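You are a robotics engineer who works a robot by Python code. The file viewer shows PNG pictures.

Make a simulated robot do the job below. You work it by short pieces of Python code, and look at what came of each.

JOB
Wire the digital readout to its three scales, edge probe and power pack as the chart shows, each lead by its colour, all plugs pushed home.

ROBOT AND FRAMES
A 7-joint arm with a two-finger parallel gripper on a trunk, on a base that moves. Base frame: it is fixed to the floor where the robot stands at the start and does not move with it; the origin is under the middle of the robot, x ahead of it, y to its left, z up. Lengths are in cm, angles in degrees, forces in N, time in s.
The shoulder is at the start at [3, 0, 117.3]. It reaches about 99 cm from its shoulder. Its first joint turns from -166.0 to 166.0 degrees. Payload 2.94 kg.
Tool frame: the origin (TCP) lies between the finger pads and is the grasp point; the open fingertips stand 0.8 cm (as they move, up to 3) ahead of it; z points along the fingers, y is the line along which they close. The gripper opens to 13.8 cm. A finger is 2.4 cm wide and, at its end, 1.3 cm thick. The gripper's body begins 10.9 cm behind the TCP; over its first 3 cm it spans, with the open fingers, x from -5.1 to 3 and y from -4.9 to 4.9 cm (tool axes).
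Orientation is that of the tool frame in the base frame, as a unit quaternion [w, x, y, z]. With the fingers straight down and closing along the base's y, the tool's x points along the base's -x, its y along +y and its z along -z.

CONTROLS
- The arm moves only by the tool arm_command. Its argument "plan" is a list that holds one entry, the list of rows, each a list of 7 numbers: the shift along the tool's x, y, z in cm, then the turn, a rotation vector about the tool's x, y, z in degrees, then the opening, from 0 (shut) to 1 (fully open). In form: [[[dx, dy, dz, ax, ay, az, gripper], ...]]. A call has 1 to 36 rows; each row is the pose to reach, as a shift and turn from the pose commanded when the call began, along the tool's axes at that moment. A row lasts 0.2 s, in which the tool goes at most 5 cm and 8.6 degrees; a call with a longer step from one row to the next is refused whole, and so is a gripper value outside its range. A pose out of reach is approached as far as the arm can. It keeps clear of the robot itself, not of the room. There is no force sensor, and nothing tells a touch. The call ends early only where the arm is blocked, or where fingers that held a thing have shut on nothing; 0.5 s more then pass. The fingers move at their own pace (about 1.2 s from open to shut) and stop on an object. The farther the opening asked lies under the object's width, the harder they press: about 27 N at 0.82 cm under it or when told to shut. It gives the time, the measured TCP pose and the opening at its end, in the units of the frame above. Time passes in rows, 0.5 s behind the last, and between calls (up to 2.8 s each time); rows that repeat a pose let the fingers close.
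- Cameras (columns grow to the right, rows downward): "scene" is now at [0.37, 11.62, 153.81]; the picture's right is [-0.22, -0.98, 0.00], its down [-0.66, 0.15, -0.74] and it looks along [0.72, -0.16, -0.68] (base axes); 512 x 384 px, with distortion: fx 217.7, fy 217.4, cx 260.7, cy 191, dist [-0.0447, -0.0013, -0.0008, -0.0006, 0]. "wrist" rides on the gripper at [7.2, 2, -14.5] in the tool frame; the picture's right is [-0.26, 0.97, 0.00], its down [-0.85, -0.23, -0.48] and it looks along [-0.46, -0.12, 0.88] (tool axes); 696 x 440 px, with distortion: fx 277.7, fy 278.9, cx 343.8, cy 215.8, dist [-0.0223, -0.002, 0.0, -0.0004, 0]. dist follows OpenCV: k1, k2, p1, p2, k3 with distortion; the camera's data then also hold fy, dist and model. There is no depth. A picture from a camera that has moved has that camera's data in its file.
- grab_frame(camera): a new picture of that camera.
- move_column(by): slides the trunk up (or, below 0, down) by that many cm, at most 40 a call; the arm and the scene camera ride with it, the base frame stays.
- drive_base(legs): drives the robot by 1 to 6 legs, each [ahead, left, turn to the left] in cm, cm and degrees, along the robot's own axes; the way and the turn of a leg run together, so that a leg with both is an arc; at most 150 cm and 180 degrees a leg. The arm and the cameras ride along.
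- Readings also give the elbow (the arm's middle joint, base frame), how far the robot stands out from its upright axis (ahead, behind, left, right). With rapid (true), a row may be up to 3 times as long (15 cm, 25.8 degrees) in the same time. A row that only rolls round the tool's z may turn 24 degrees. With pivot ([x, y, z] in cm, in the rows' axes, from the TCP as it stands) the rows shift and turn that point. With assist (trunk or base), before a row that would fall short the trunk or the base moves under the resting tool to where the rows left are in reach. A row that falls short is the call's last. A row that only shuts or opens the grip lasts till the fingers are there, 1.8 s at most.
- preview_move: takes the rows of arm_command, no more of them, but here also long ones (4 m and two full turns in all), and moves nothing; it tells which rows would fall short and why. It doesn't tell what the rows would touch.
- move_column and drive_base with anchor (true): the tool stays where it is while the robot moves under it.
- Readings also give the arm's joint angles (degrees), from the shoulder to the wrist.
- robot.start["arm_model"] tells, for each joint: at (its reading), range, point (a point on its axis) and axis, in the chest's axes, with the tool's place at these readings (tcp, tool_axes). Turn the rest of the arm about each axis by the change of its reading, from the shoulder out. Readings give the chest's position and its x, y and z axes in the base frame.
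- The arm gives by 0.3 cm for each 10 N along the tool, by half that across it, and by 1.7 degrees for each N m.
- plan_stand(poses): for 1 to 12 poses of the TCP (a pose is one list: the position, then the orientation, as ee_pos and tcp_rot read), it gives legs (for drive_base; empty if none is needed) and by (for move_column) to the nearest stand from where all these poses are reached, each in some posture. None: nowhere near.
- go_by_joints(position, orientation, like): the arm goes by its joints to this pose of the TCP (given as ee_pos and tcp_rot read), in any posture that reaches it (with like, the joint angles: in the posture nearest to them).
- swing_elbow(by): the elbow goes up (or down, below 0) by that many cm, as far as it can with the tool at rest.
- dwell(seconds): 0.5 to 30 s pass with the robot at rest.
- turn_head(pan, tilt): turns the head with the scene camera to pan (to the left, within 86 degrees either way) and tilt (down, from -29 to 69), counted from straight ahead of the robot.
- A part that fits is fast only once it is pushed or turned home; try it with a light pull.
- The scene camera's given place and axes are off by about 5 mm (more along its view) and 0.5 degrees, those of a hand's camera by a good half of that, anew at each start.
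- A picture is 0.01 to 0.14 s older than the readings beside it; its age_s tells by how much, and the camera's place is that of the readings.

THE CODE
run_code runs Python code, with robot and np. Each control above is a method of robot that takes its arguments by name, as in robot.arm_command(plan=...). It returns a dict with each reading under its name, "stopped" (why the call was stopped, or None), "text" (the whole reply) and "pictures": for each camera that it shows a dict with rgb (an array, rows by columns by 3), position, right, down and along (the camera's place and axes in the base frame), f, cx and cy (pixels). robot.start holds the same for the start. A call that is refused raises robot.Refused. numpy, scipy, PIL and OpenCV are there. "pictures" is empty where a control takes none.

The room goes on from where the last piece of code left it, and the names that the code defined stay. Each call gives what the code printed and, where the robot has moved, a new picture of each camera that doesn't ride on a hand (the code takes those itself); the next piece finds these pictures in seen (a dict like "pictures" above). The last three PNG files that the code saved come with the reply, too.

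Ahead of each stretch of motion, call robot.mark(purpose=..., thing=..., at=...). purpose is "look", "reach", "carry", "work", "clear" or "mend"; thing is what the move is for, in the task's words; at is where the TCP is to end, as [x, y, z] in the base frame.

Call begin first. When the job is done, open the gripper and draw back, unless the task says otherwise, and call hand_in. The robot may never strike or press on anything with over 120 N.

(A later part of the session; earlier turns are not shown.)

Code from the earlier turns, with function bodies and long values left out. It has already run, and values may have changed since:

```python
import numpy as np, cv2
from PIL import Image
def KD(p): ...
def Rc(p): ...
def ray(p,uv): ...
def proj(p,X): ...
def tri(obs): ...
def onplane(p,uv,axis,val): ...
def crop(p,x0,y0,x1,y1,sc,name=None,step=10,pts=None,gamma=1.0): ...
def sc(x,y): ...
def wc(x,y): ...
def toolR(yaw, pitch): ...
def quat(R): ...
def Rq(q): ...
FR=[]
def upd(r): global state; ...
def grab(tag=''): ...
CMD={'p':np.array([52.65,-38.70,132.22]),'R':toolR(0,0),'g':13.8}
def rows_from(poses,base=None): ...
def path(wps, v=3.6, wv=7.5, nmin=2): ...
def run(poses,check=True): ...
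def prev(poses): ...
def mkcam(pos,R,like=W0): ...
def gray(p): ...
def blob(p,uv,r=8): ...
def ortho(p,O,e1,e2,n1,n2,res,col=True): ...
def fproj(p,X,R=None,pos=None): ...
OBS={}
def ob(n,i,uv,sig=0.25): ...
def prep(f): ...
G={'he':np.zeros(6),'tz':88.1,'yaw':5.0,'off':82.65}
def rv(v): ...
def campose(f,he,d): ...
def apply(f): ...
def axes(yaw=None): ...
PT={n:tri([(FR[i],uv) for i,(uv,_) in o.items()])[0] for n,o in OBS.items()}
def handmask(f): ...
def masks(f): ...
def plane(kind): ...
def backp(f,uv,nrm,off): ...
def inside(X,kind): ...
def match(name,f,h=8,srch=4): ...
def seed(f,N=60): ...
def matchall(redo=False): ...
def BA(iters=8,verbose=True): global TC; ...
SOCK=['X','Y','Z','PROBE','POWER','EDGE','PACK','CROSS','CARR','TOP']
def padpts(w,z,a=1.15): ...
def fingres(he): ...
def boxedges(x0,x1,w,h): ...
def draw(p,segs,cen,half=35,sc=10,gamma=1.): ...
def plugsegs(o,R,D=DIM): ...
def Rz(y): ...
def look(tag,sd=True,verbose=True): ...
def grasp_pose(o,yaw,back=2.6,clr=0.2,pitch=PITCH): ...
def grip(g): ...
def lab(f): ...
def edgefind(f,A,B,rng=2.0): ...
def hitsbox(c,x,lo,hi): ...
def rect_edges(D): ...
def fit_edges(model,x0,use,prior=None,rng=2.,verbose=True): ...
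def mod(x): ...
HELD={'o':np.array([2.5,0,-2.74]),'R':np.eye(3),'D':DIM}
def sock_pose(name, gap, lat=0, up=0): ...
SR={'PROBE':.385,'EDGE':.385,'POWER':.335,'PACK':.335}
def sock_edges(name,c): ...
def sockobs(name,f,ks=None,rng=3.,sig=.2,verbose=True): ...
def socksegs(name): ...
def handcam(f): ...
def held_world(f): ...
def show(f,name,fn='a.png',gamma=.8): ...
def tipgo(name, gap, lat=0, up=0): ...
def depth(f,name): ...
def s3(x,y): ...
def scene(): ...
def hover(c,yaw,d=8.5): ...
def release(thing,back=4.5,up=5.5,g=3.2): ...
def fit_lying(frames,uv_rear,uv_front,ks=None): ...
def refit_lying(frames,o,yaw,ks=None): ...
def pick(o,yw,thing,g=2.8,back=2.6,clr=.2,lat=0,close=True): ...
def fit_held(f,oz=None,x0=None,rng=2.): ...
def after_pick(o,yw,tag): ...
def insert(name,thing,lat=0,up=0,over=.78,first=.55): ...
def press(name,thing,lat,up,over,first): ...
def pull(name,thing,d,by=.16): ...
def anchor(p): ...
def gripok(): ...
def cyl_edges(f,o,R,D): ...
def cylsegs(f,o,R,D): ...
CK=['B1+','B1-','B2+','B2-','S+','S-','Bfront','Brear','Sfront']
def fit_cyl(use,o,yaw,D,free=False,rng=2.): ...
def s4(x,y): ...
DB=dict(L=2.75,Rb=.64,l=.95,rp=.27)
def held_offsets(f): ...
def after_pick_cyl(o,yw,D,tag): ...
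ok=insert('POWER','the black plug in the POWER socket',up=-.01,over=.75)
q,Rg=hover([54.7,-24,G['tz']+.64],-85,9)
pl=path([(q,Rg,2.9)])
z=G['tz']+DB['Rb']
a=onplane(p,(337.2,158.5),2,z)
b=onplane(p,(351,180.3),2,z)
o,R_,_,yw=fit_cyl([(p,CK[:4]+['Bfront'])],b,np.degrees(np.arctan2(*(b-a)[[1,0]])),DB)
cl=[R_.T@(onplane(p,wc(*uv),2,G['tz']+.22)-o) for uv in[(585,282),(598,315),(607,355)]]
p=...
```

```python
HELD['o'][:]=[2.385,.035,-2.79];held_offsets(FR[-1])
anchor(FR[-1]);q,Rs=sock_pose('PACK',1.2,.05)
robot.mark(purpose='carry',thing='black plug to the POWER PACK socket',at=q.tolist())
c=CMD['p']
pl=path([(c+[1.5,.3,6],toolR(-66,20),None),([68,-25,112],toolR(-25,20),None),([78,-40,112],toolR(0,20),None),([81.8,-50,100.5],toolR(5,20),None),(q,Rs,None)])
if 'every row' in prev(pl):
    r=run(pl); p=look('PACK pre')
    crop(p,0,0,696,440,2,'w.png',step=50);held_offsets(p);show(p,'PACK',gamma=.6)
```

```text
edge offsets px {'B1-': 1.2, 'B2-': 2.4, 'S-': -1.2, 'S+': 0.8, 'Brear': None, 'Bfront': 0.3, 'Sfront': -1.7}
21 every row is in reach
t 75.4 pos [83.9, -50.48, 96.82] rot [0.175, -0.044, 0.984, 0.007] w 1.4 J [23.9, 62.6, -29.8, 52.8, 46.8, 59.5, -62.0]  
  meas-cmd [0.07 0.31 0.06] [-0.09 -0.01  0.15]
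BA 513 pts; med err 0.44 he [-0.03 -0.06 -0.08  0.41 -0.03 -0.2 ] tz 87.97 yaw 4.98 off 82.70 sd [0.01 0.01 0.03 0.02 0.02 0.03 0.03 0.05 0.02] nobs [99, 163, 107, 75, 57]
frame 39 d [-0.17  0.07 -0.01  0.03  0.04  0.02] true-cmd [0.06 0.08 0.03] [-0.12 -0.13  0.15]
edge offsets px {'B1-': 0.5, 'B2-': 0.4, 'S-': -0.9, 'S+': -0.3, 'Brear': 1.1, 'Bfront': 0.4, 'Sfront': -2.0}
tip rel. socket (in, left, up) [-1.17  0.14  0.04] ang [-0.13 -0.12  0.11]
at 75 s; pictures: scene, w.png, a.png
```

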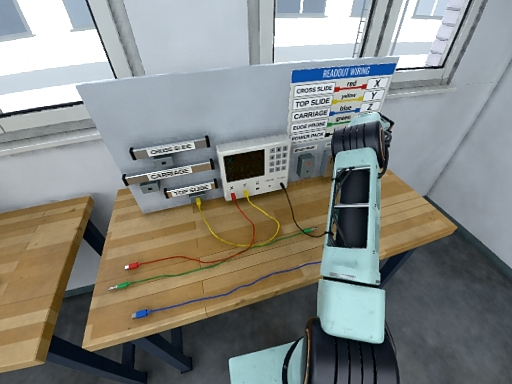

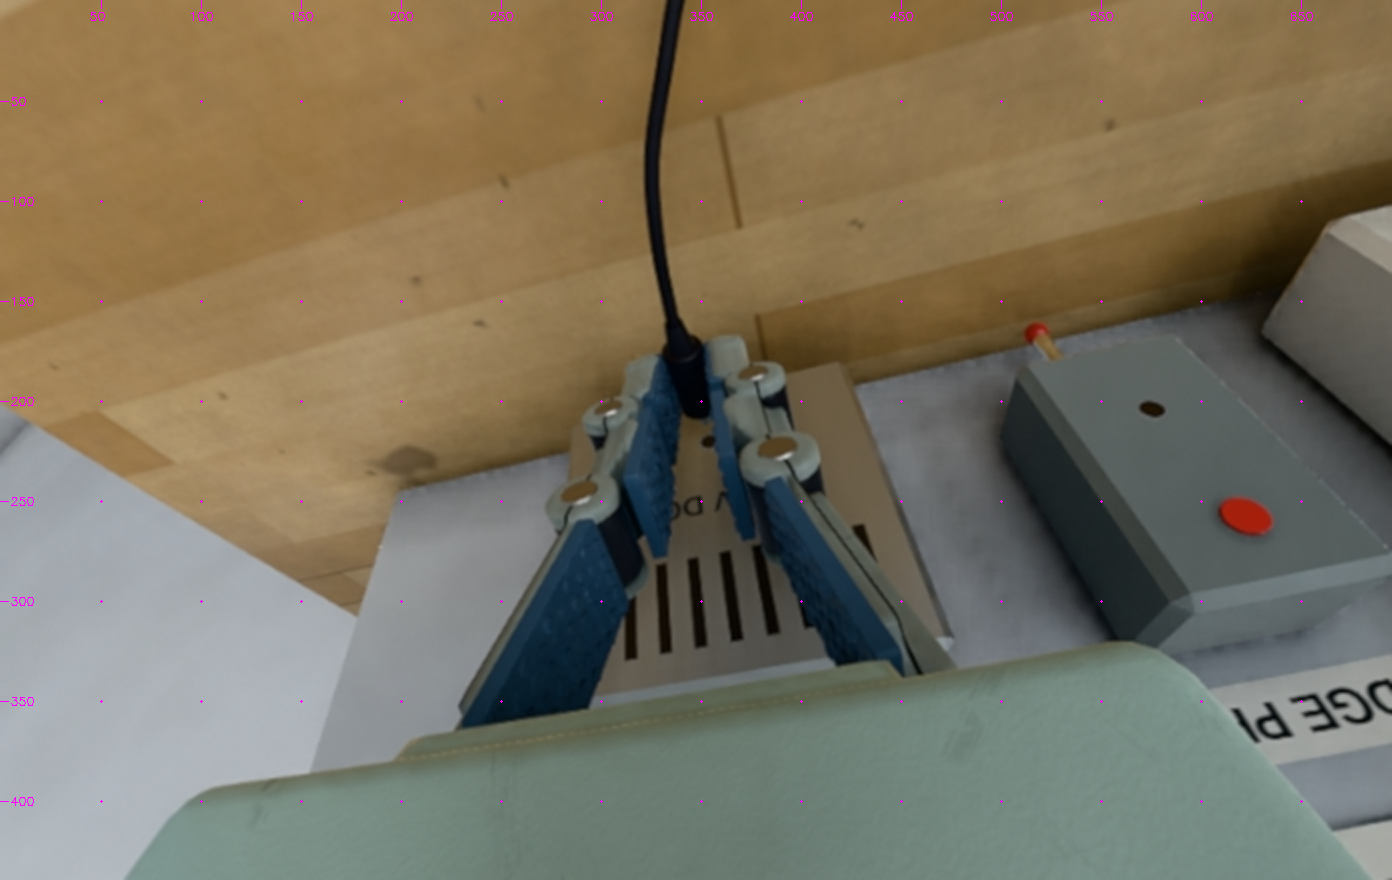

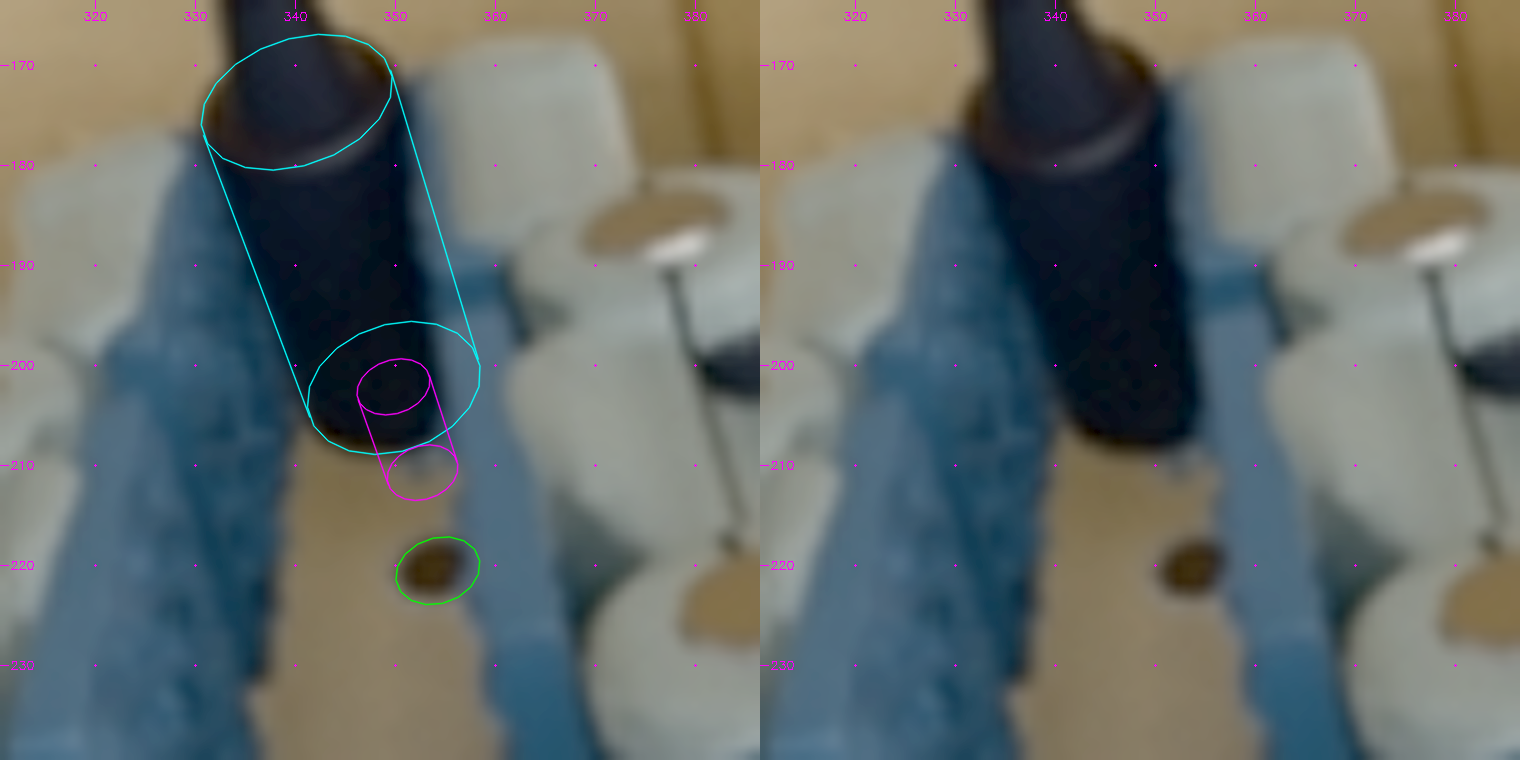

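```python
p=FR[-1]
sockobs('EDGE',p);BA(3,False);print(depth(p,'PACK'))
ok=insert('PACK','the black plug in the POWER PACK socket',up=-.02,over=.75);print(ok)
S=scene();crop(S,100,170,400,330,4,'s.png',step=20);crop(S,270,200,340,260,12,'s2.png');
```

```text
fit [-0.019, -0.012] sd [0.04 0.04] 
  [(39, 0, -0.59), (39, 45, -0.6), (39, 90, -0.51), (39, 135, -0.61), (39, 180, -0.51), (39, 225, -0.9), (39, 270, -0.79), (39, 315, -0.69)]
[-1.17  0.14  0.04]
t 76.5 pos [85.53, -50.58, 96.59] rot [0.172, -0.045, 0.984, 0.008] w 1.4 J [24.5, 66.0, -30.1, 45.8, 46.0, 62.0, -58.4]  
  meas-cmd [-0.09  0.11 -0.16] [-0.01  0.33  0.29]
frame 40 d [-0.03  0.03 -0.06  0.03 -0.02 -0.02] true-cmd [-0.15 -0.03 -0.1 ] [-0.12  0.22  0.11]
entered [ 0.37 -0.01 -0.13]
edge offsets px {'B1-': 0.5, 'B2-': 0.5, 'S-': None, 'S+': 0.2, 'Brear': 0.8, 'Bfront': 0.6, 'Sfront': -2.3}
t 77.3 pos [86.26, -50.67, 96.74] rot [0.167, -0.044, 0.985, 0.007] w 1.4 J [25.1, 68.3, -30.3, 40.8, 45.3, 64.3, -55.8]  
  meas-cmd [-0.51 -0.07 -0.  ] [-0.13  0.91  0.16]
frame 41 d [-0.04  0.07 -0.01 -0.03 -0.01  0.03] true-cmd [-0.6  -0.11 -0.07] [-0.03  0.81  0.11]
pressed [ 1.05 -0.04 -0.13]
edge offsets px {'B1-': 0.4, 'B2-': 0.5, 'S-': None, 'S+': 0.7, 'Brear': 0.6, 'Bfront': None, 'Sfront': None}
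t 78.1 pos [86.15, -50.62, 96.57] rot [0.176, -0.045, 0.983, 0.006] w 1.4 J [24.8, 66.6, -29.7, 44.5, 46.0, 62.0, -57.8]  
  meas-cmd [ 0.18  0.1  -0.06] [-0.22 -0.15  0.25]
frame 42 d [-0.01 -0.   -0.05  0.07 -0.02  0.02] true-cmd [0.13 0.02 0.  ] [-0.15 -0.31  0.14]
pulled [ 1.03 -0.04 -0.11]
edge offsets px {'B1-': 0.5, 'B2-': 0.6, 'S-': None, 'S+': 0.7, 'Brear': 0.7, 'Bfront': None, 'Sfront': 0.7}
tip rel. socket (in, left, up) [ 1.03 -0.04 -0.11] ang [-0.17 -0.3   0.09]
True
at 78 s; pictures: scene, a.png, s.png, s2.png
```

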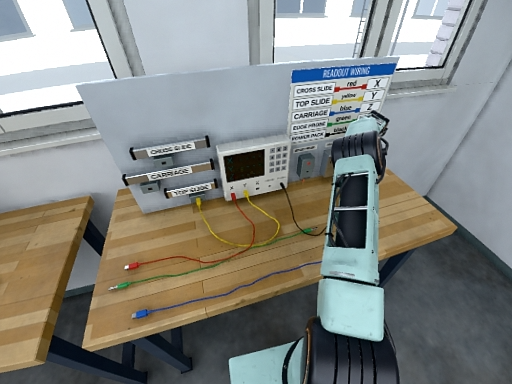

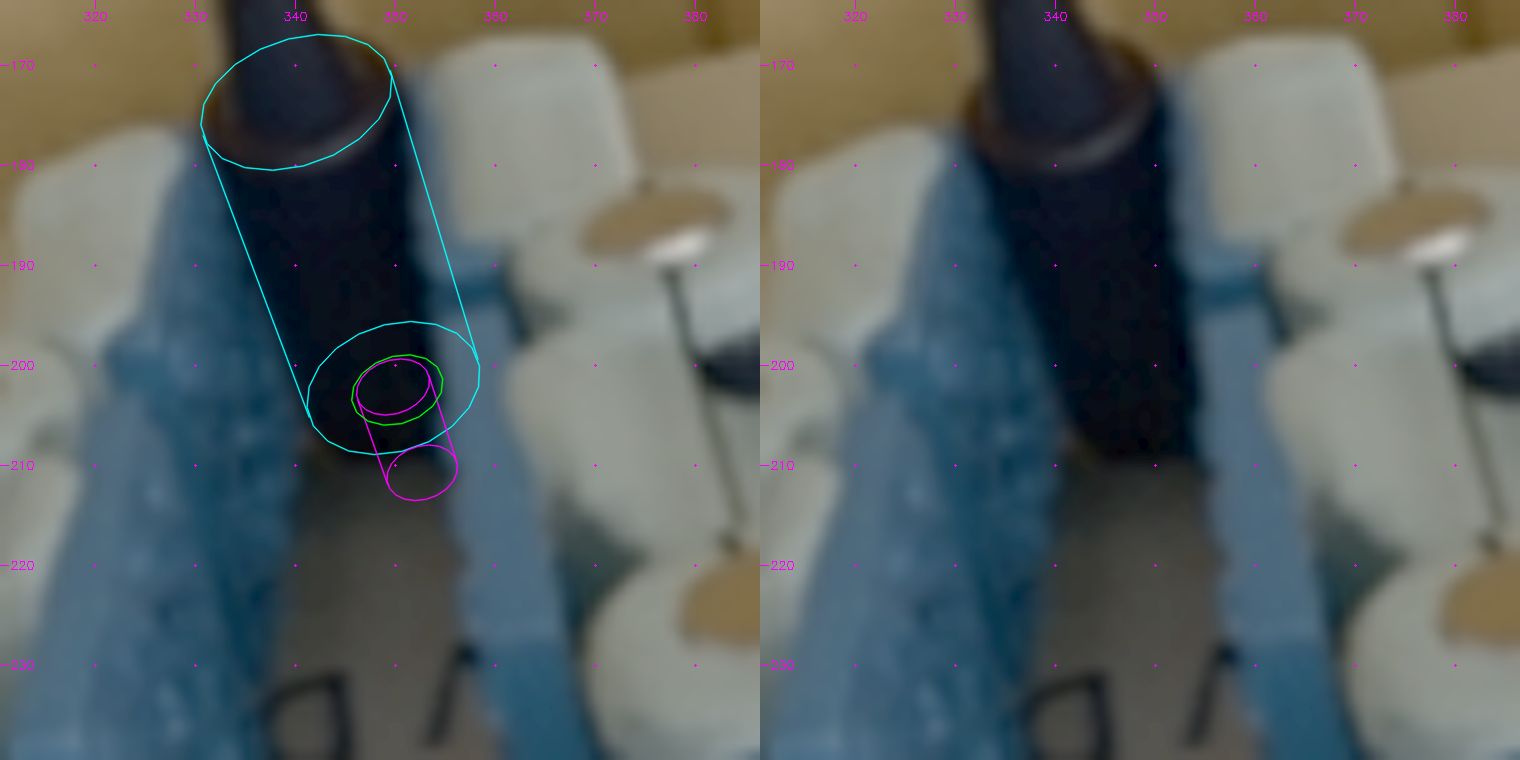

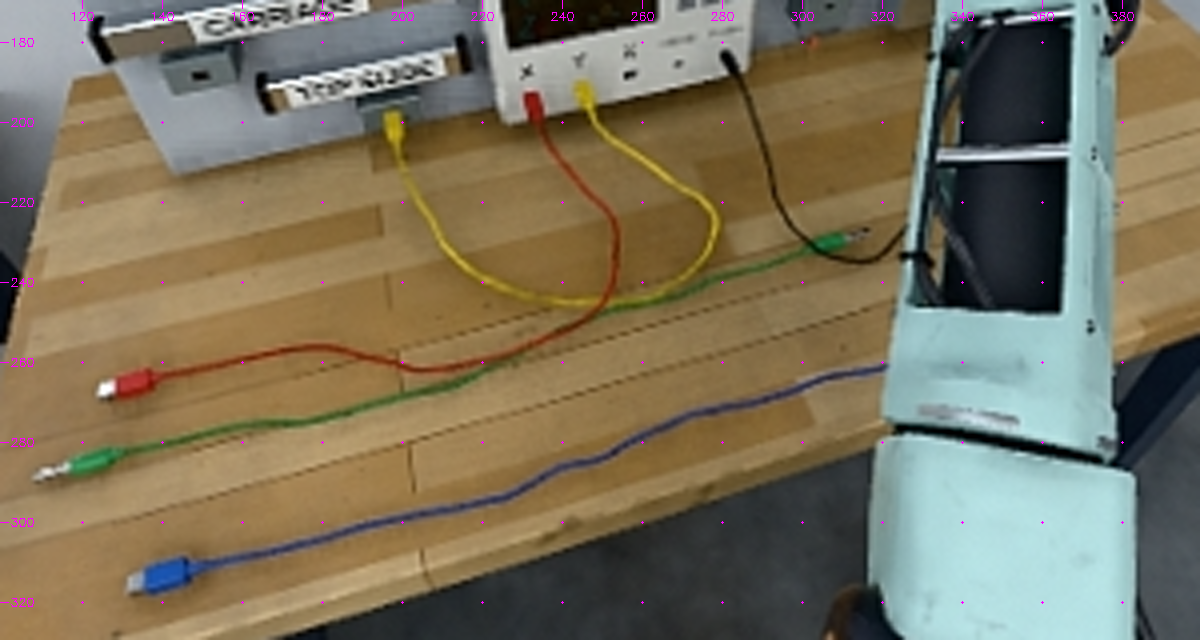

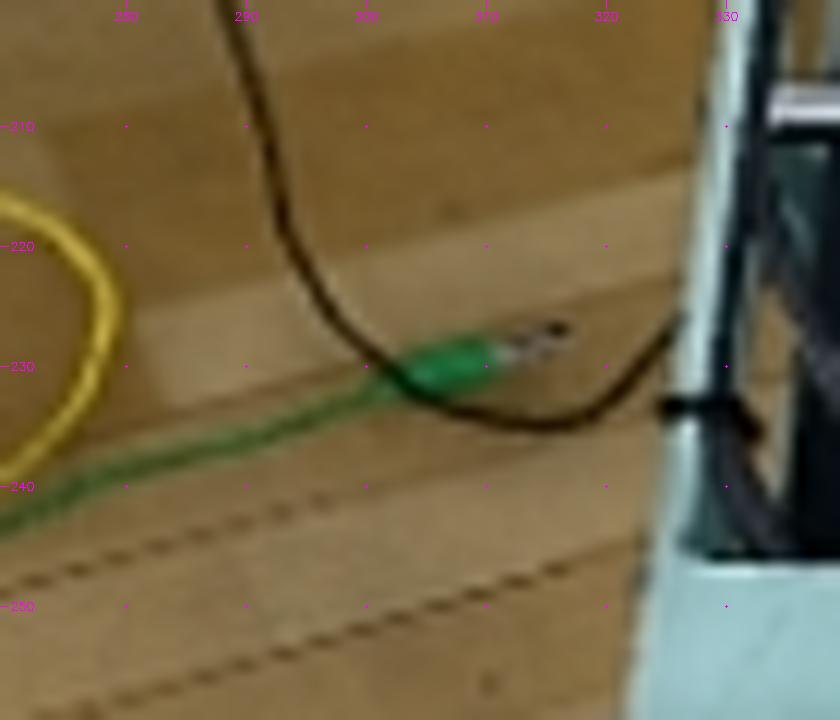

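```python
r=release('black plug in POWER PACK',g=2.9)
p=look('PACK released');a=draw(p,cylsegs(p,PT['PACK'],Rz(G['yaw']),DB),PT['PACK'],gamma=.8)
sockobs('EDGE',p,verbose=False);crop(p,0,0,696,440,2,'w0.png',step=50)
def seat_cyl(name,D,use):
    n_,l_,u_=axes()
    def mod(x): return {(f['id'],k):v for f,_ in use for k,v in cyl_edges(f,PT[name]+n_*x[0]+l_*x[1]+u_*x[2],Rz(G['yaw']),D).items()}
    return fit_edges(mod,[0,0,0],[(f,[(f['id'],k) for k in kk]) for f,kk in use],[.5,.05,.02])
seat_cyl('PACK',DB,[(p,CK[:4]+['Bfront','Brear'])]);seat_cyl('POWER',DB,[(FR[36],CK[:4]+['Bfront','Brear'])])
Image.fromarray(np.hstack([a,draw(p,cylsegs(p,PT['POWER'],Rz(G['yaw']),DB),PT['POWER'],gamma=.8)])).save('a.png')
o,yw=fit_lying([FR[30]],wc(870,178),wc(882,247))
```

```text
t 80.6 pos [81.34, -51.08, 101.91] rot [0.175, -0.044, 0.984, 0.008] w 2.89 J [24.5, 55.9, -29.8, 57.1, 44.3, 62.2, -62.8]  
  meas-cmd [-0.15  0.03 -0.22] [ 0.02 -0.01  0.17]
BA 536 pts; med err 0.44 he [-0.03 -0.06 -0.09  0.4  -0.03 -0.22] tz 87.96 yaw 5.01 off 82.70 sd [0.01 0.01 0.03 0.02 0.02 0.03 0.03 0.05 0.02] nobs [80, 70, 63, 61, 85]
frame 43 d [-0.07 -0.02  0.07  0.06  0.04 -0.01] true-cmd [-0.06 -0.16 -0.1 ] [-0.11 -0.    0.08]
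fit [-0.107, -0.005, 0.003] sd [0.07 0.01 0.02] 
  [(43, (43, 'B1+'), 0.1), (43, (43, 'B1-'), -0.11), (43, (43, 'B2+'), 0.1), (43, (43, 'B2-'), -0.1), (43, (43, 'Bfront'), -1.11), (43, (43, 'Brear'), 0.39)]
fit [-0.061, -0.014, 0.002] sd [0.06 0.01 0.02] 
  [(36, (36, 'B1+'), 0.02), (36, (36, 'B1-'), -0.08), (36, (36, 'B2+'), 0.02), (36, (36, 'B2-'), 0.02), (36, (36, 'Bfront'), -0.58), (36, (36, 'Brear'), 0.32)]
fit [61.793, 34.97, 96.973] sd [0.01 0.01 0.55] 
  [(30, 'Btop+', -0.0), (30, 'Stop+', 0.0), (30, 'Stop-', 0.0), (30, 'Bfront', 0.19), (30, 'Brear', -0.01), (30, 'Sfront', -0.21)]
at 81 s; pictures: scene, w0.png, a.png
```

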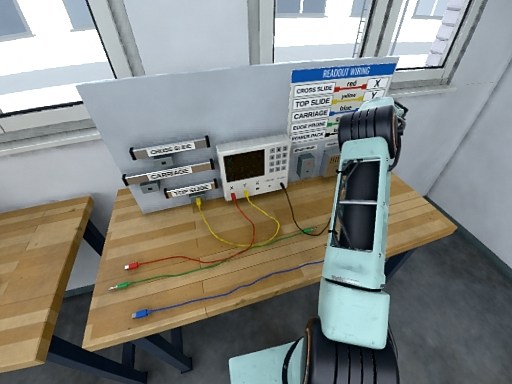

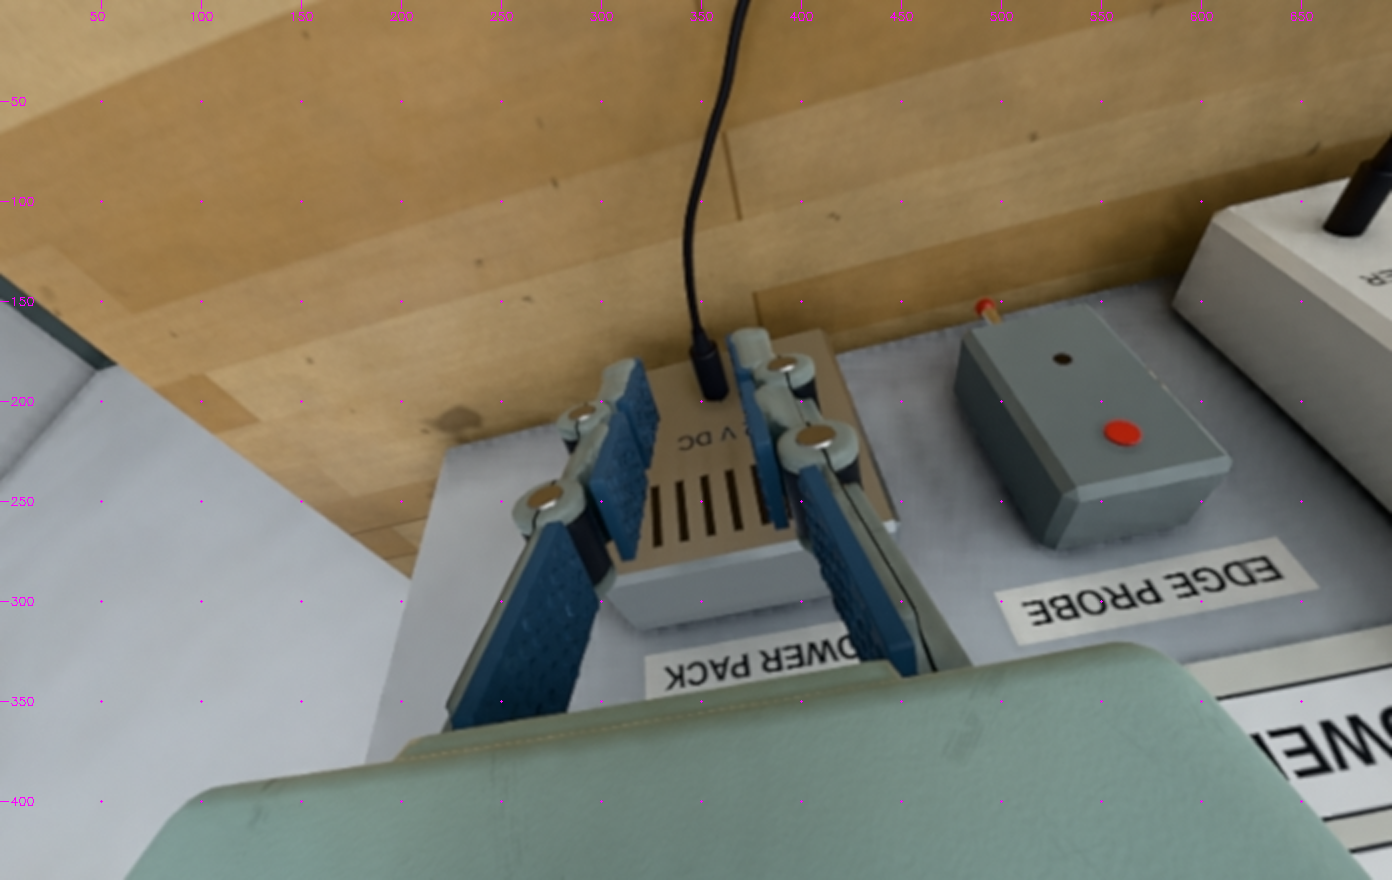

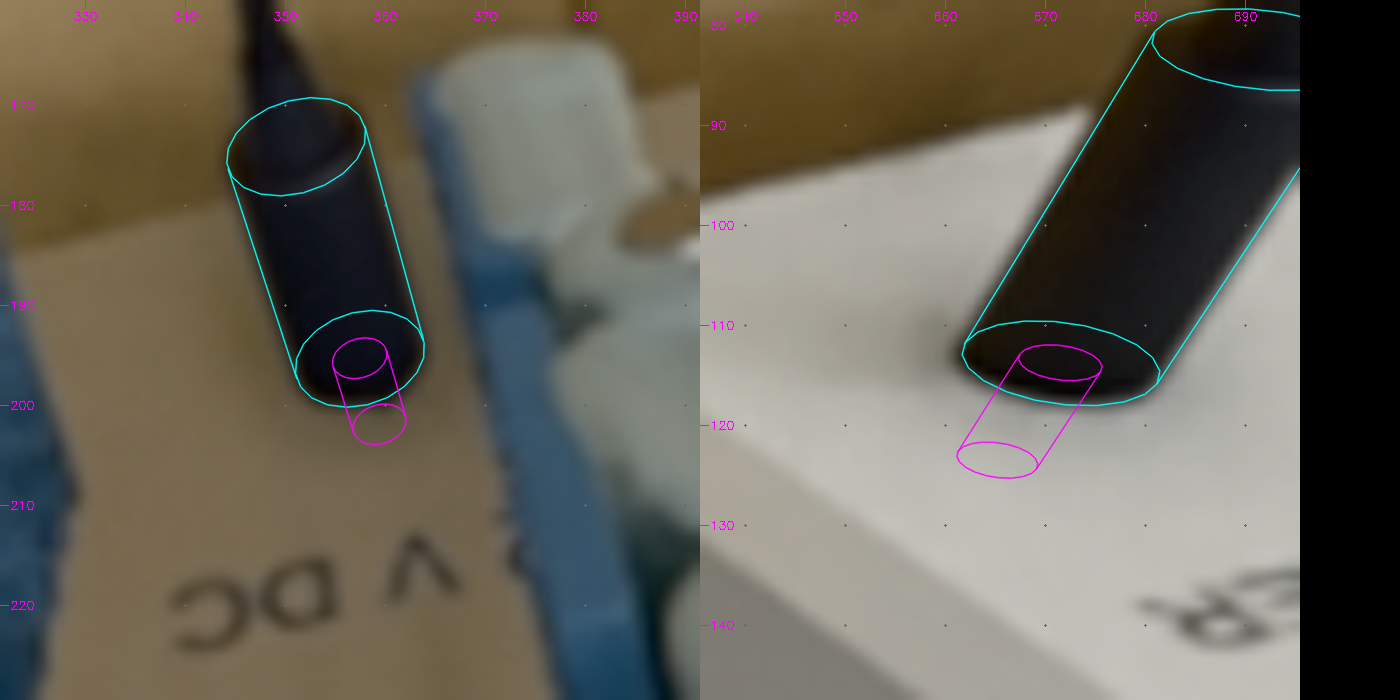

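```python
anchor(FR[-1])
q,Rg=hover(o-Rz(yw)[:,0]*1.5,yw,7.5)
robot.mark(purpose='reach',thing='red lead, second plug',at=grasp_pose(o,yw)[0].tolist())
pl=path([([71,-8,103],toolR(50,20),2.9),(q,Rg,2.9)],v=4.5)
if 'every row' in prev(pl):
    r=run(pl);p=look('redL hover')
    o,yw=refit_lying([p],o,yw)
    crop(p,0,0,696,440,2,'w.png',step=50)
    Image.fromarray(draw(p,plugsegs(o,Rz(yw)),o)).save('a.png')
```

```text
21 every row is in reach
t 85.2 pos [62.43, 31.16, 95.51] rot [-0.112, 0.739, -0.652, -0.13] w 2.89 J [-40.1, 40.7, -2.3, 91.8, 28.8, 40.7, -79.5]  
  meas-cmd [ 0.14  0.22 -0.16] [-0.27  0.2   0.22]
BA 551 pts; med err 0.44 he [-0.03 -0.06 -0.09  0.4  -0.03 -0.23] tz 87.97 yaw 5.01 off 82.70 sd [0.01 0.01 0.03 0.02 0.02 0.03 0.03 0.04 0.02] nobs [70, 63, 61, 86, 35]
frame 44 d [ 0.08  0.04  0.04  0.01 -0.04  0.05] true-cmd [ 0.16  0.01 -0.06] [-0.25 -0.    0.15]
fit [61.775, 34.96, 96.003] sd [0.02 0.02 0.96] 
  [(44, 'Btop+', 0.35), (44, 'Btop-', -0.35), (44, 'Stop+', 0.05), (44, 'Stop-', -0.05), (44, 'Bfront', -0.01), (44, 'Brear', 0.09), (44, 'Sfront', -0.11)]
at 85 s; pictures: scene, w.png, a.png
```

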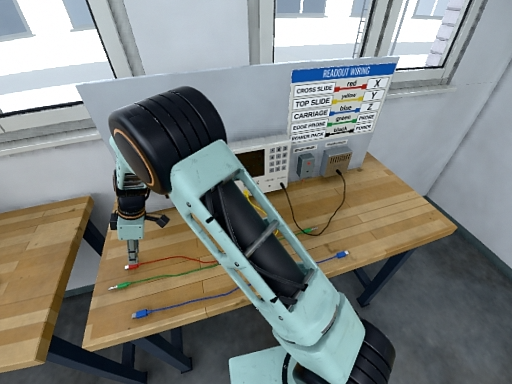

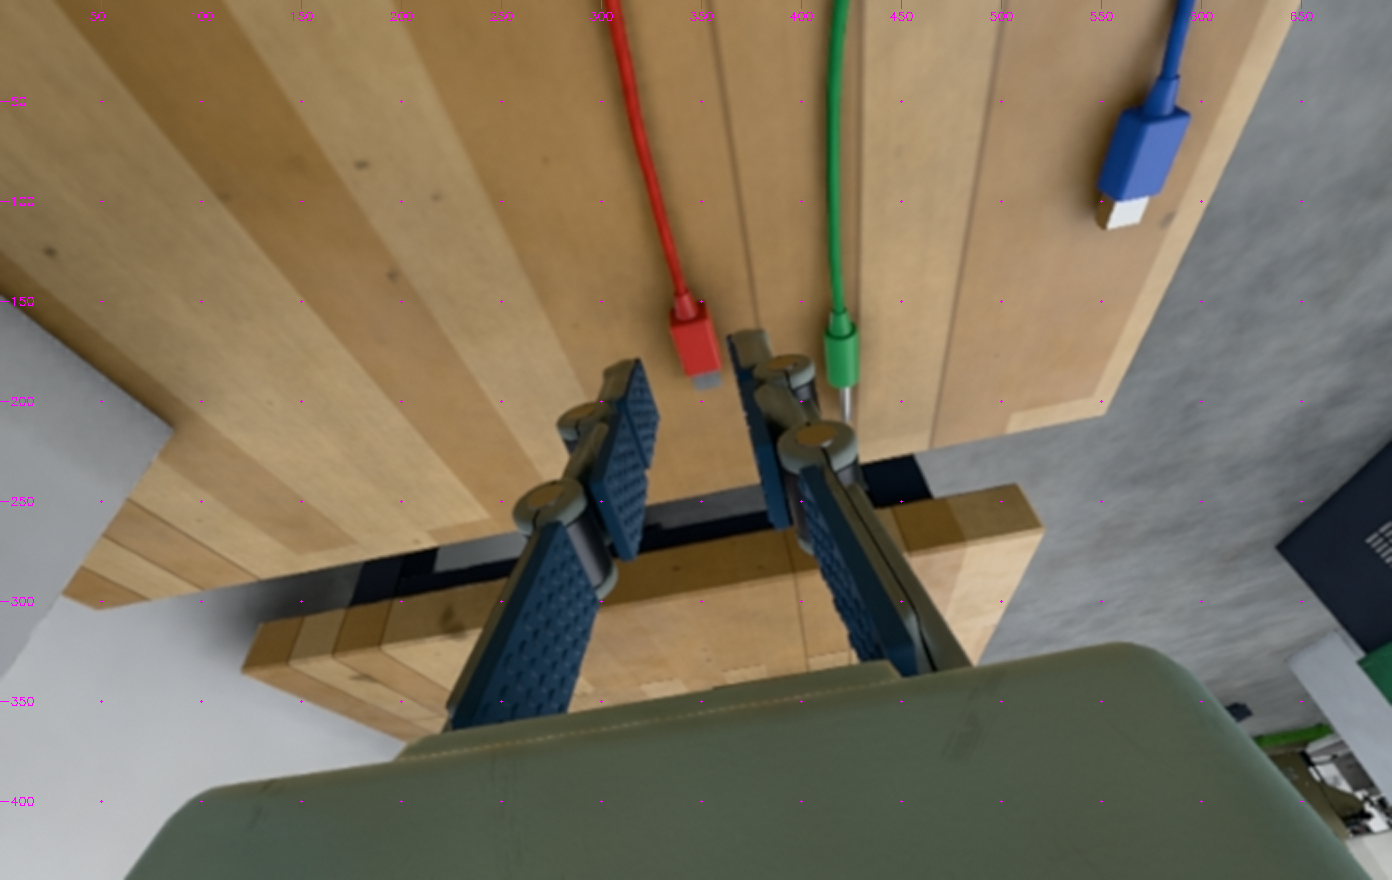

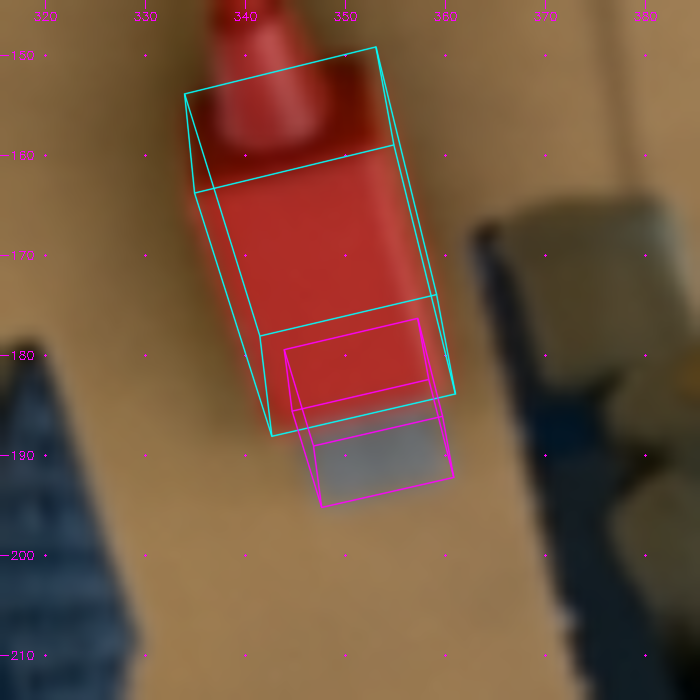

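```python
r=pick(o,yw+.4,'red lead, second plug',g=2.9)
p=after_pick(o,yw,'redL held');show(p,None,'h.png')
if gripok():
    HELD['o'][1]=.02
    anchor(p);q,Rs=sock_pose('CROSS',1.3,.1)
    robot.mark(purpose='carry',thing='red plug to the CROSS SLIDE socket',at=q.tolist())
    c=CMD['p']
    pl=path([(c+[.6,-.5,4.5],toolR(90,20),None),([73,21,112.5],toolR(22,20),None),(q,Rs,None)])
    if 'every row' in prev(pl):
        r=run(pl); p=look('CROSS pre')
        crop(p,0,0,696,440,2,'w.png',step=50);held_offsets(p);show(p,'CROSS')
```

```text
t 87.3 pos [62.01, 32.65, 91.43] rot [-0.113, 0.735, -0.655, -0.131] w 1.62 J [-40.5, 45.6, -0.7, 90.7, 29.7, 36.2, -79.5]  
  meas-cmd [-0.05  0.27  0.04] [-0.1   0.31  0.24]
BA 566 pts; med err 0.45 he [-0.03 -0.06 -0.09  0.4  -0.03 -0.23] tz 87.96 yaw 5.01 off 82.70 sd [0.01 0.01 0.03 0.02 0.02 0.03 0.03 0.04 0.02] nobs [63, 61, 86, 47, 49]
frame 45 d [-0.04 -0.03  0.11  0.04  0.1   0.06] true-cmd [-0.    0.08  0.07] [-0.1   0.    0.12]
fit [2.55, 0.05] sd [0.02 0.02] 
  [(45, 'Btop-', 0.64), (45, 'Stop-', 0.05), (45, 'Bfront', 0.09), (45, 'Sfront', -0.11)]
HELD [ 2.55  0.05 -2.84] [ 0.  -0.1  0. ]
edge offsets px {'Btop-': -0.6, 'Stop-': 0.0, 'Brear': None, 'Bfront': -0.1, 'Sfront': 0.1}
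15 every row is in reach
t 90.8 pos [78.22, 18.39, 115.44] rot [0.171, -0.043, 0.984, 0.007] w 1.66 J [-57.4, 36.8, -42.9, 73.3, 20.4, 59.7, 12.3]  
  meas-cmd [-0.12 -0.13 -0.  ] [-0.07  0.18 -0.02]
BA 581 pts; med err 0.45 he [-0.03 -0.06 -0.09  0.4  -0.03 -0.23] tz 87.96 yaw 5.01 off 82.70 sd [0.01 0.01 0.03 0.02 0.02 0.03 0.03 0.04 0.02] nobs [61, 86, 48, 49, 57]
frame 46 d [-0.03 -0.03  0.03 -0.09  0.02 -0.06] true-cmd [-0.08 -0.14  0.1 ] [-0.09  0.09 -0.1 ]
edge offsets px {'Btop-': -1.1, 'Stop-': -0.6, 'Brear': 0.8, 'Bfront': -0.4, 'Sfront': None}
tip rel. socket (in, left, up) [-1.4  -0.04  0.09] ang [-0.08  0.1  -0.1 ]
at 91 s; pictures: scene, h.png, w.png, a.png
```

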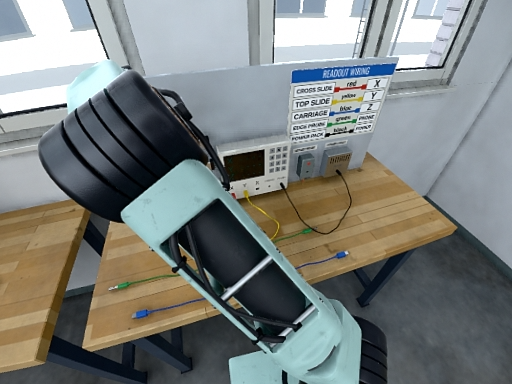

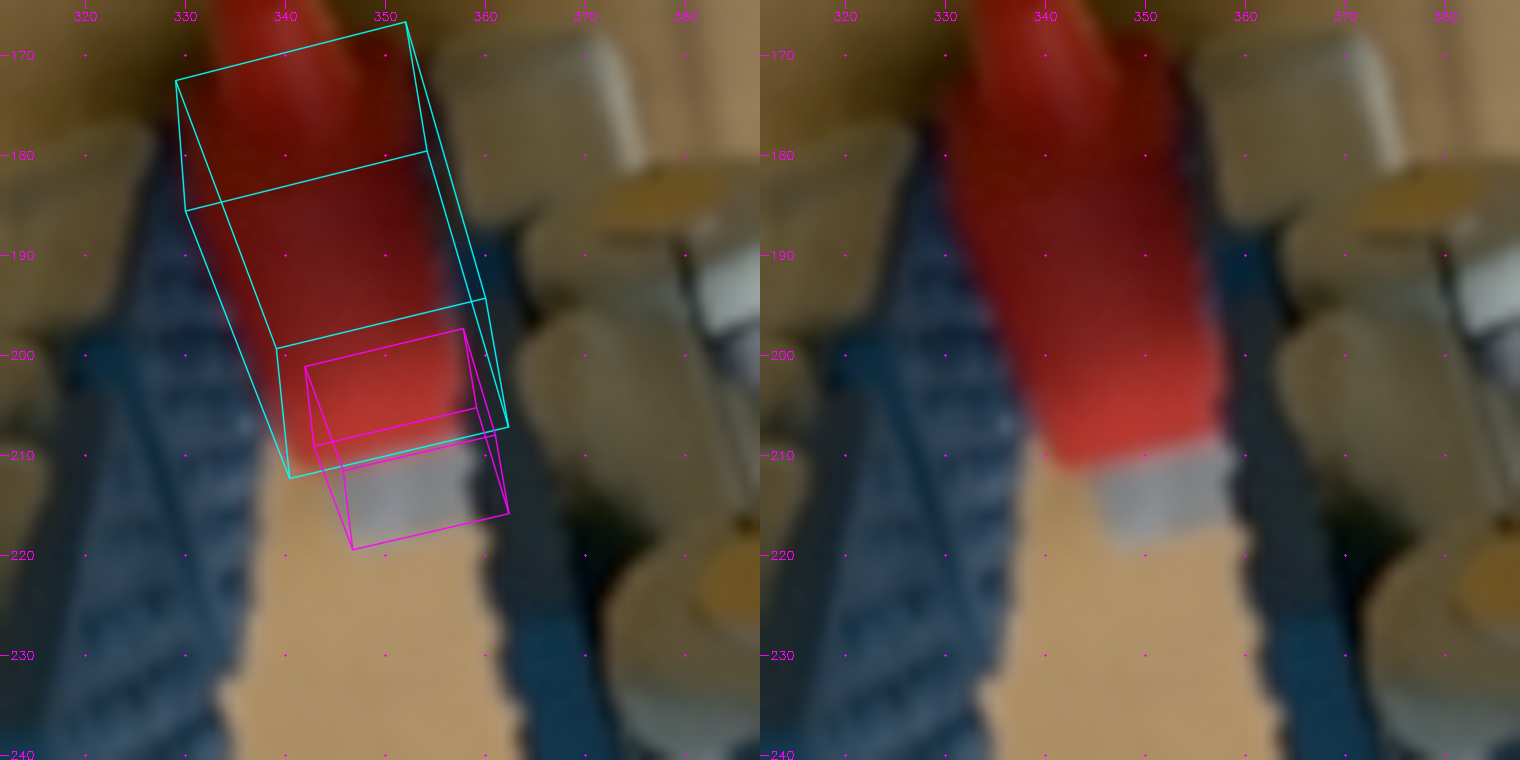

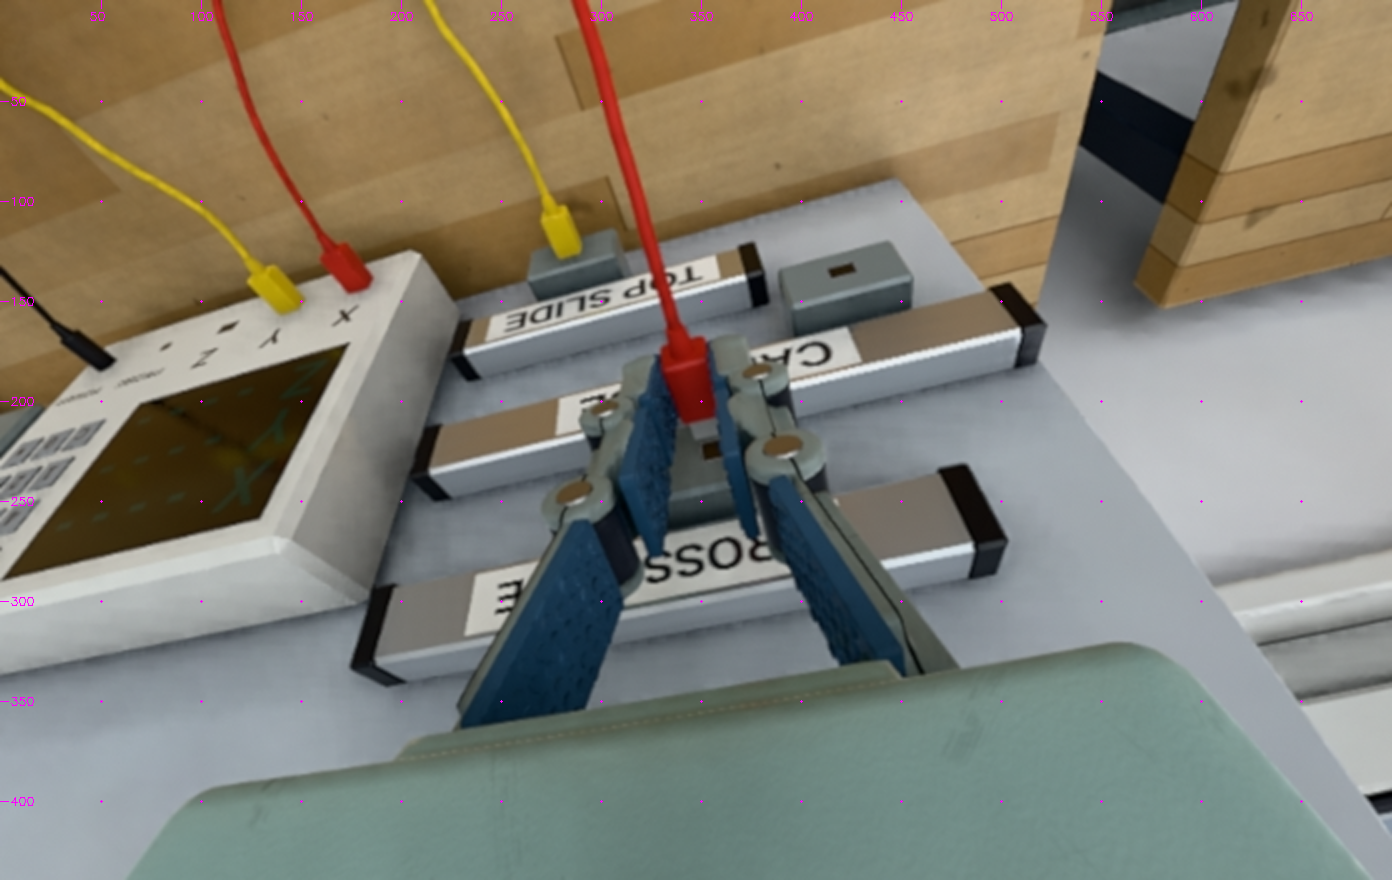

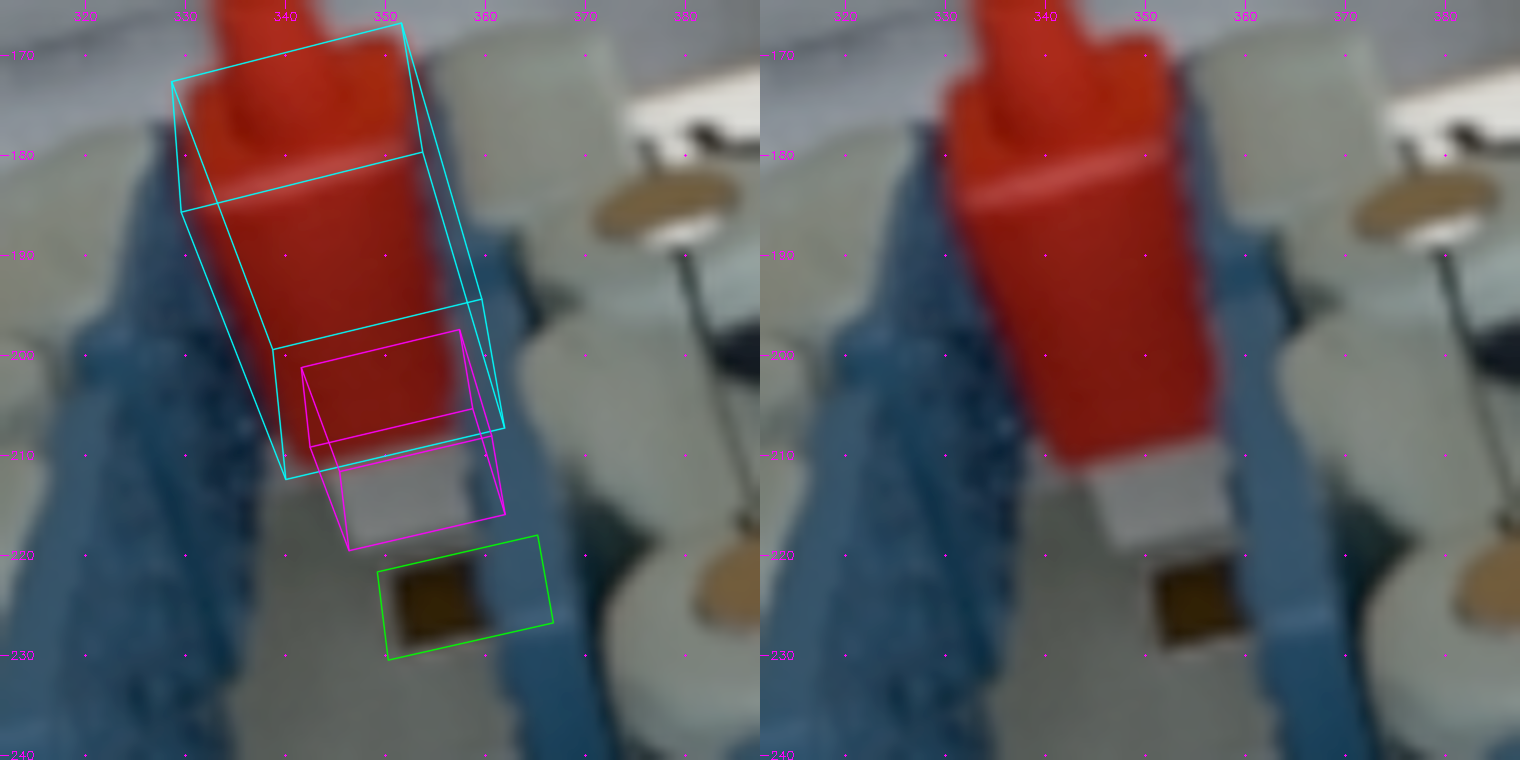

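```python
_se=sock_edges
def sock_edges(name,c):
    if name in SR: return _se(name,c)
    n_,l_,u_=axes();w_,h_=(1.24,.83) if name in('CROSS','CARR','TOP') else (1.3,.89)
    return {'top':np.array([c+u_*h_/2-l_*.45,c+u_*h_/2-l_*.1]),'bot':np.array([c-u_*h_/2-l_*.45,c-u_*h_/2-l_*.1]),
            '-':np.array([c-l_*w_/2-u_*.25,c-l_*w_/2+u_*.25]),'+':np.array([c+l_*w_/2-u_*.25,c+l_*w_/2+u_*.25])}
p=FR[-1]
sockobs('CARR',p);sockobs('CROSS',p,['top','bot','-'],sig=.12);BA(4)
HELD['o'][1]=.045
for n in SOCK: print(n,np.array(axes())@PT[n],[(fproj(FR[i],PT[n])[0]-uv).round(1).tolist() for i,(uv,_) in OBS[n].items()])
held_offsets(p);show(p,'CROSS')
```

```text
fit [0.01, -0.006] sd [0.02 0.06] 
  [(46, 'top', 0.29), (46, 'bot', -0.31), (46, '-', 0.1), (46, '+', -0.1)]
fit [0.064, -0.016] sd [0.02 0.02] 
  [(46, 'top', 0.0), (46, 'bot', 0.0), (46, '-', 0.0)]
BA 581 pts; med err 0.45 he [-0.03 -0.06 -0.09  0.4  -0.03 -0.23] tz 87.96 yaw 5.01 off 82.70 sd [0.01 0.01 0.03 0.02 0.02 0.03 0.03 0.04 0.02] nobs [61, 86, 48, 49, 59]
X [82.71 -9.56 94.17] [[-0.1, 0.1], [0.2, 0.0], [-0.0, -0.0], [-0.0, 0.0]]
Y [ 82.71 -14.77  94.17] [[-0.1, 0.0], [0.1, 0.0], [-0.0, 0.0]]
Z [ 82.7  -19.97  94.17] [[-0.1, 0.0], [-0.0, -0.0], [0.2, 0.1], [0.0, -0.0], [-0.0, -0.0], [-0.1, 0.1], [-0.0, 0.1]]
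PROBE [ 82.7  -25.16  94.17] [[0.0, 0.0], [-0.0, -0.0], [0.0, -0.1], [0.1, -0.0], [-0.0, -0.0], [0.0, 0.0], [0.0, 0.0], [-0.0, 0.1]]
POWER [ 82.7  -30.36  94.17] [[-0.1, -0.0], [-0.0, -0.0], [0.2, 0.3], [0.0, 0.0], [0.0, 0.0], [-0.1, -0.0], [0.0, 0.0]]
EDGE [ 84.2  -42.97  96.46] [[-0.1, -0.0], [-0.1, 0.0], [0.1, -0.1], [0.1, -0.1], [0.0, -0.0], [-0.1, 0.0], [0.1, -0.0], [-0.1, 0.1], [0.0, 0.0], [0.0, 0.0], [0.1, 0.0]]
PACK [ 83.69 -57.96  93.98] [[0.0, -0.0], [-0.0, -0.0], [0.2, -0.0], [-0.0, 0.1], [0.0, 0.0], [-0.3, -0.6], [-0.0, 0.1], [-0.0, 0.1]]
CROSS [ 84.72  11.58 112.57] [[0.1, -0.0], [0.0, -0.2], [-0.0, 0.0]]
CARR [ 84.72  19.06 103.07] [[0.0, 0.1], [0.0, -0.1], [0.0, 0.0], [-0.0, 0.0]]
TOP [84.71  4.04 93.57] [[-0.0, -0.0], [0.0, -0.0], [0.0, 0.0]]
edge offsets px {'Btop-': -0.8, 'Stop-': -0.2, 'Brear': 0.8, 'Bfront': -0.4, 'Sfront': None}
tip rel. socket (in, left, up) [-1.43 -0.08  0.13] ang [-0.06  0.12 -0.1 ]
at 91 s; pictures: a.png
```

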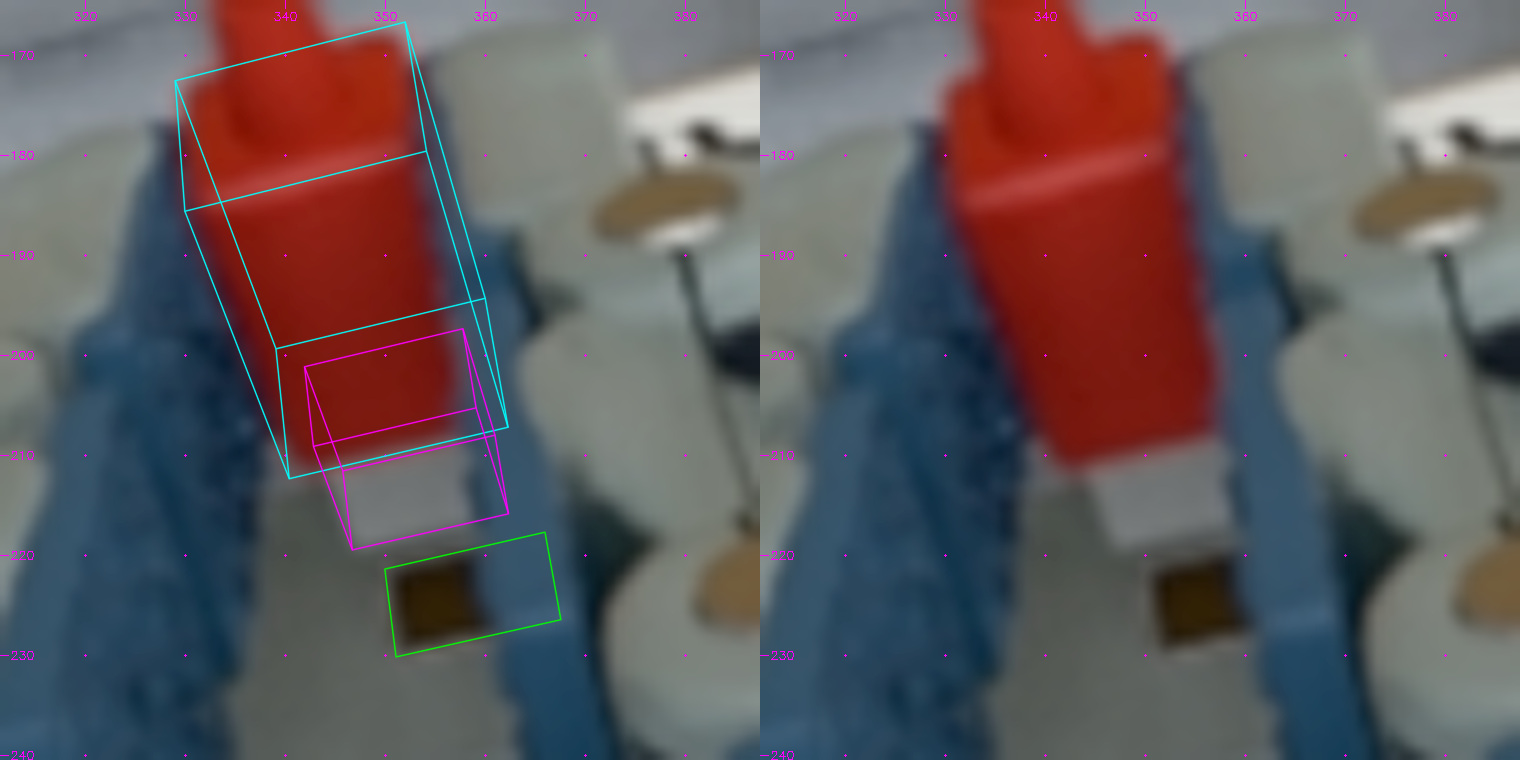

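```python
ok=insert('CROSS','the red plug in the CROSS SLIDE socket',up=-.01);print(ok)
```

```text
t 92.0 pos [79.99, 18.68, 115.48] rot [0.17, -0.042, 0.984, 0.007] w 1.66 J [-54.3, 39.8, -41.7, 68.2, 21.4, 61.8, 12.0]  
  meas-cmd [-0.24  0.07  0.08] [-0.05  0.29 -0.13]
frame 47 d [-0.03  0.02 -0.06  0.01  0.06  0.03] true-cmd [-0.23 -0.02  0.  ] [-0.24  0.27 -0.11]
entered [ 0.3  -0.01 -0.03]
edge offsets px {'Btop-': -0.7, 'Stop-': None, 'Brear': 0.8, 'Bfront': 0.3, 'Sfront': None}
t 93.1 pos [80.95, 18.69, 115.47] rot [0.164, -0.041, 0.986, 0.005] w 1.61 J [-52.0, 42.0, -40.9, 63.9, 22.1, 64.3, 12.0]  
  meas-cmd [-0.68 -0.04  0.06] [-0.29  1.   -0.28]
frame 48 d [ 0.08  0.05 -0.01  0.   -0.02 -0.02] true-cmd [-0.75 -0.03  0.02] [-0.44  0.89 -0.22]
pressed [ 1.17  0.01 -0.05]
edge offsets px {'Btop-': -0.7, 'Stop-': None, 'Brear': 0.8, 'Bfront': 0.2, 'Sfront': 1.9}
t 93.6 pos [80.87, 18.78, 115.45] rot [0.173, -0.042, 0.984, 0.007] w 1.61 J [-53.4, 40.5, -41.2, 66.9, 21.5, 61.7, 11.9]  
  meas-cmd [0.19 0.13 0.08] [-0.04 -0.05 -0.13]
frame 49 d [ 0.01  0.09  0.01  0.02  0.09 -0.06] true-cmd [ 0.15  0.02 -0.  ] [-0.13 -0.19 -0.11]
pulled [ 1.18  0.   -0.04]
edge offsets px {'Btop-': -0.7, 'Stop-': None, 'Brear': 0.7, 'Bfront': 0.3, 'Sfront': 2.3}
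tip rel. socket (in, left, up) [ 1.18  0.   -0.04] ang [-0.14 -0.18 -0.11]
True
at 94 s; pictures: scene, a.png
```

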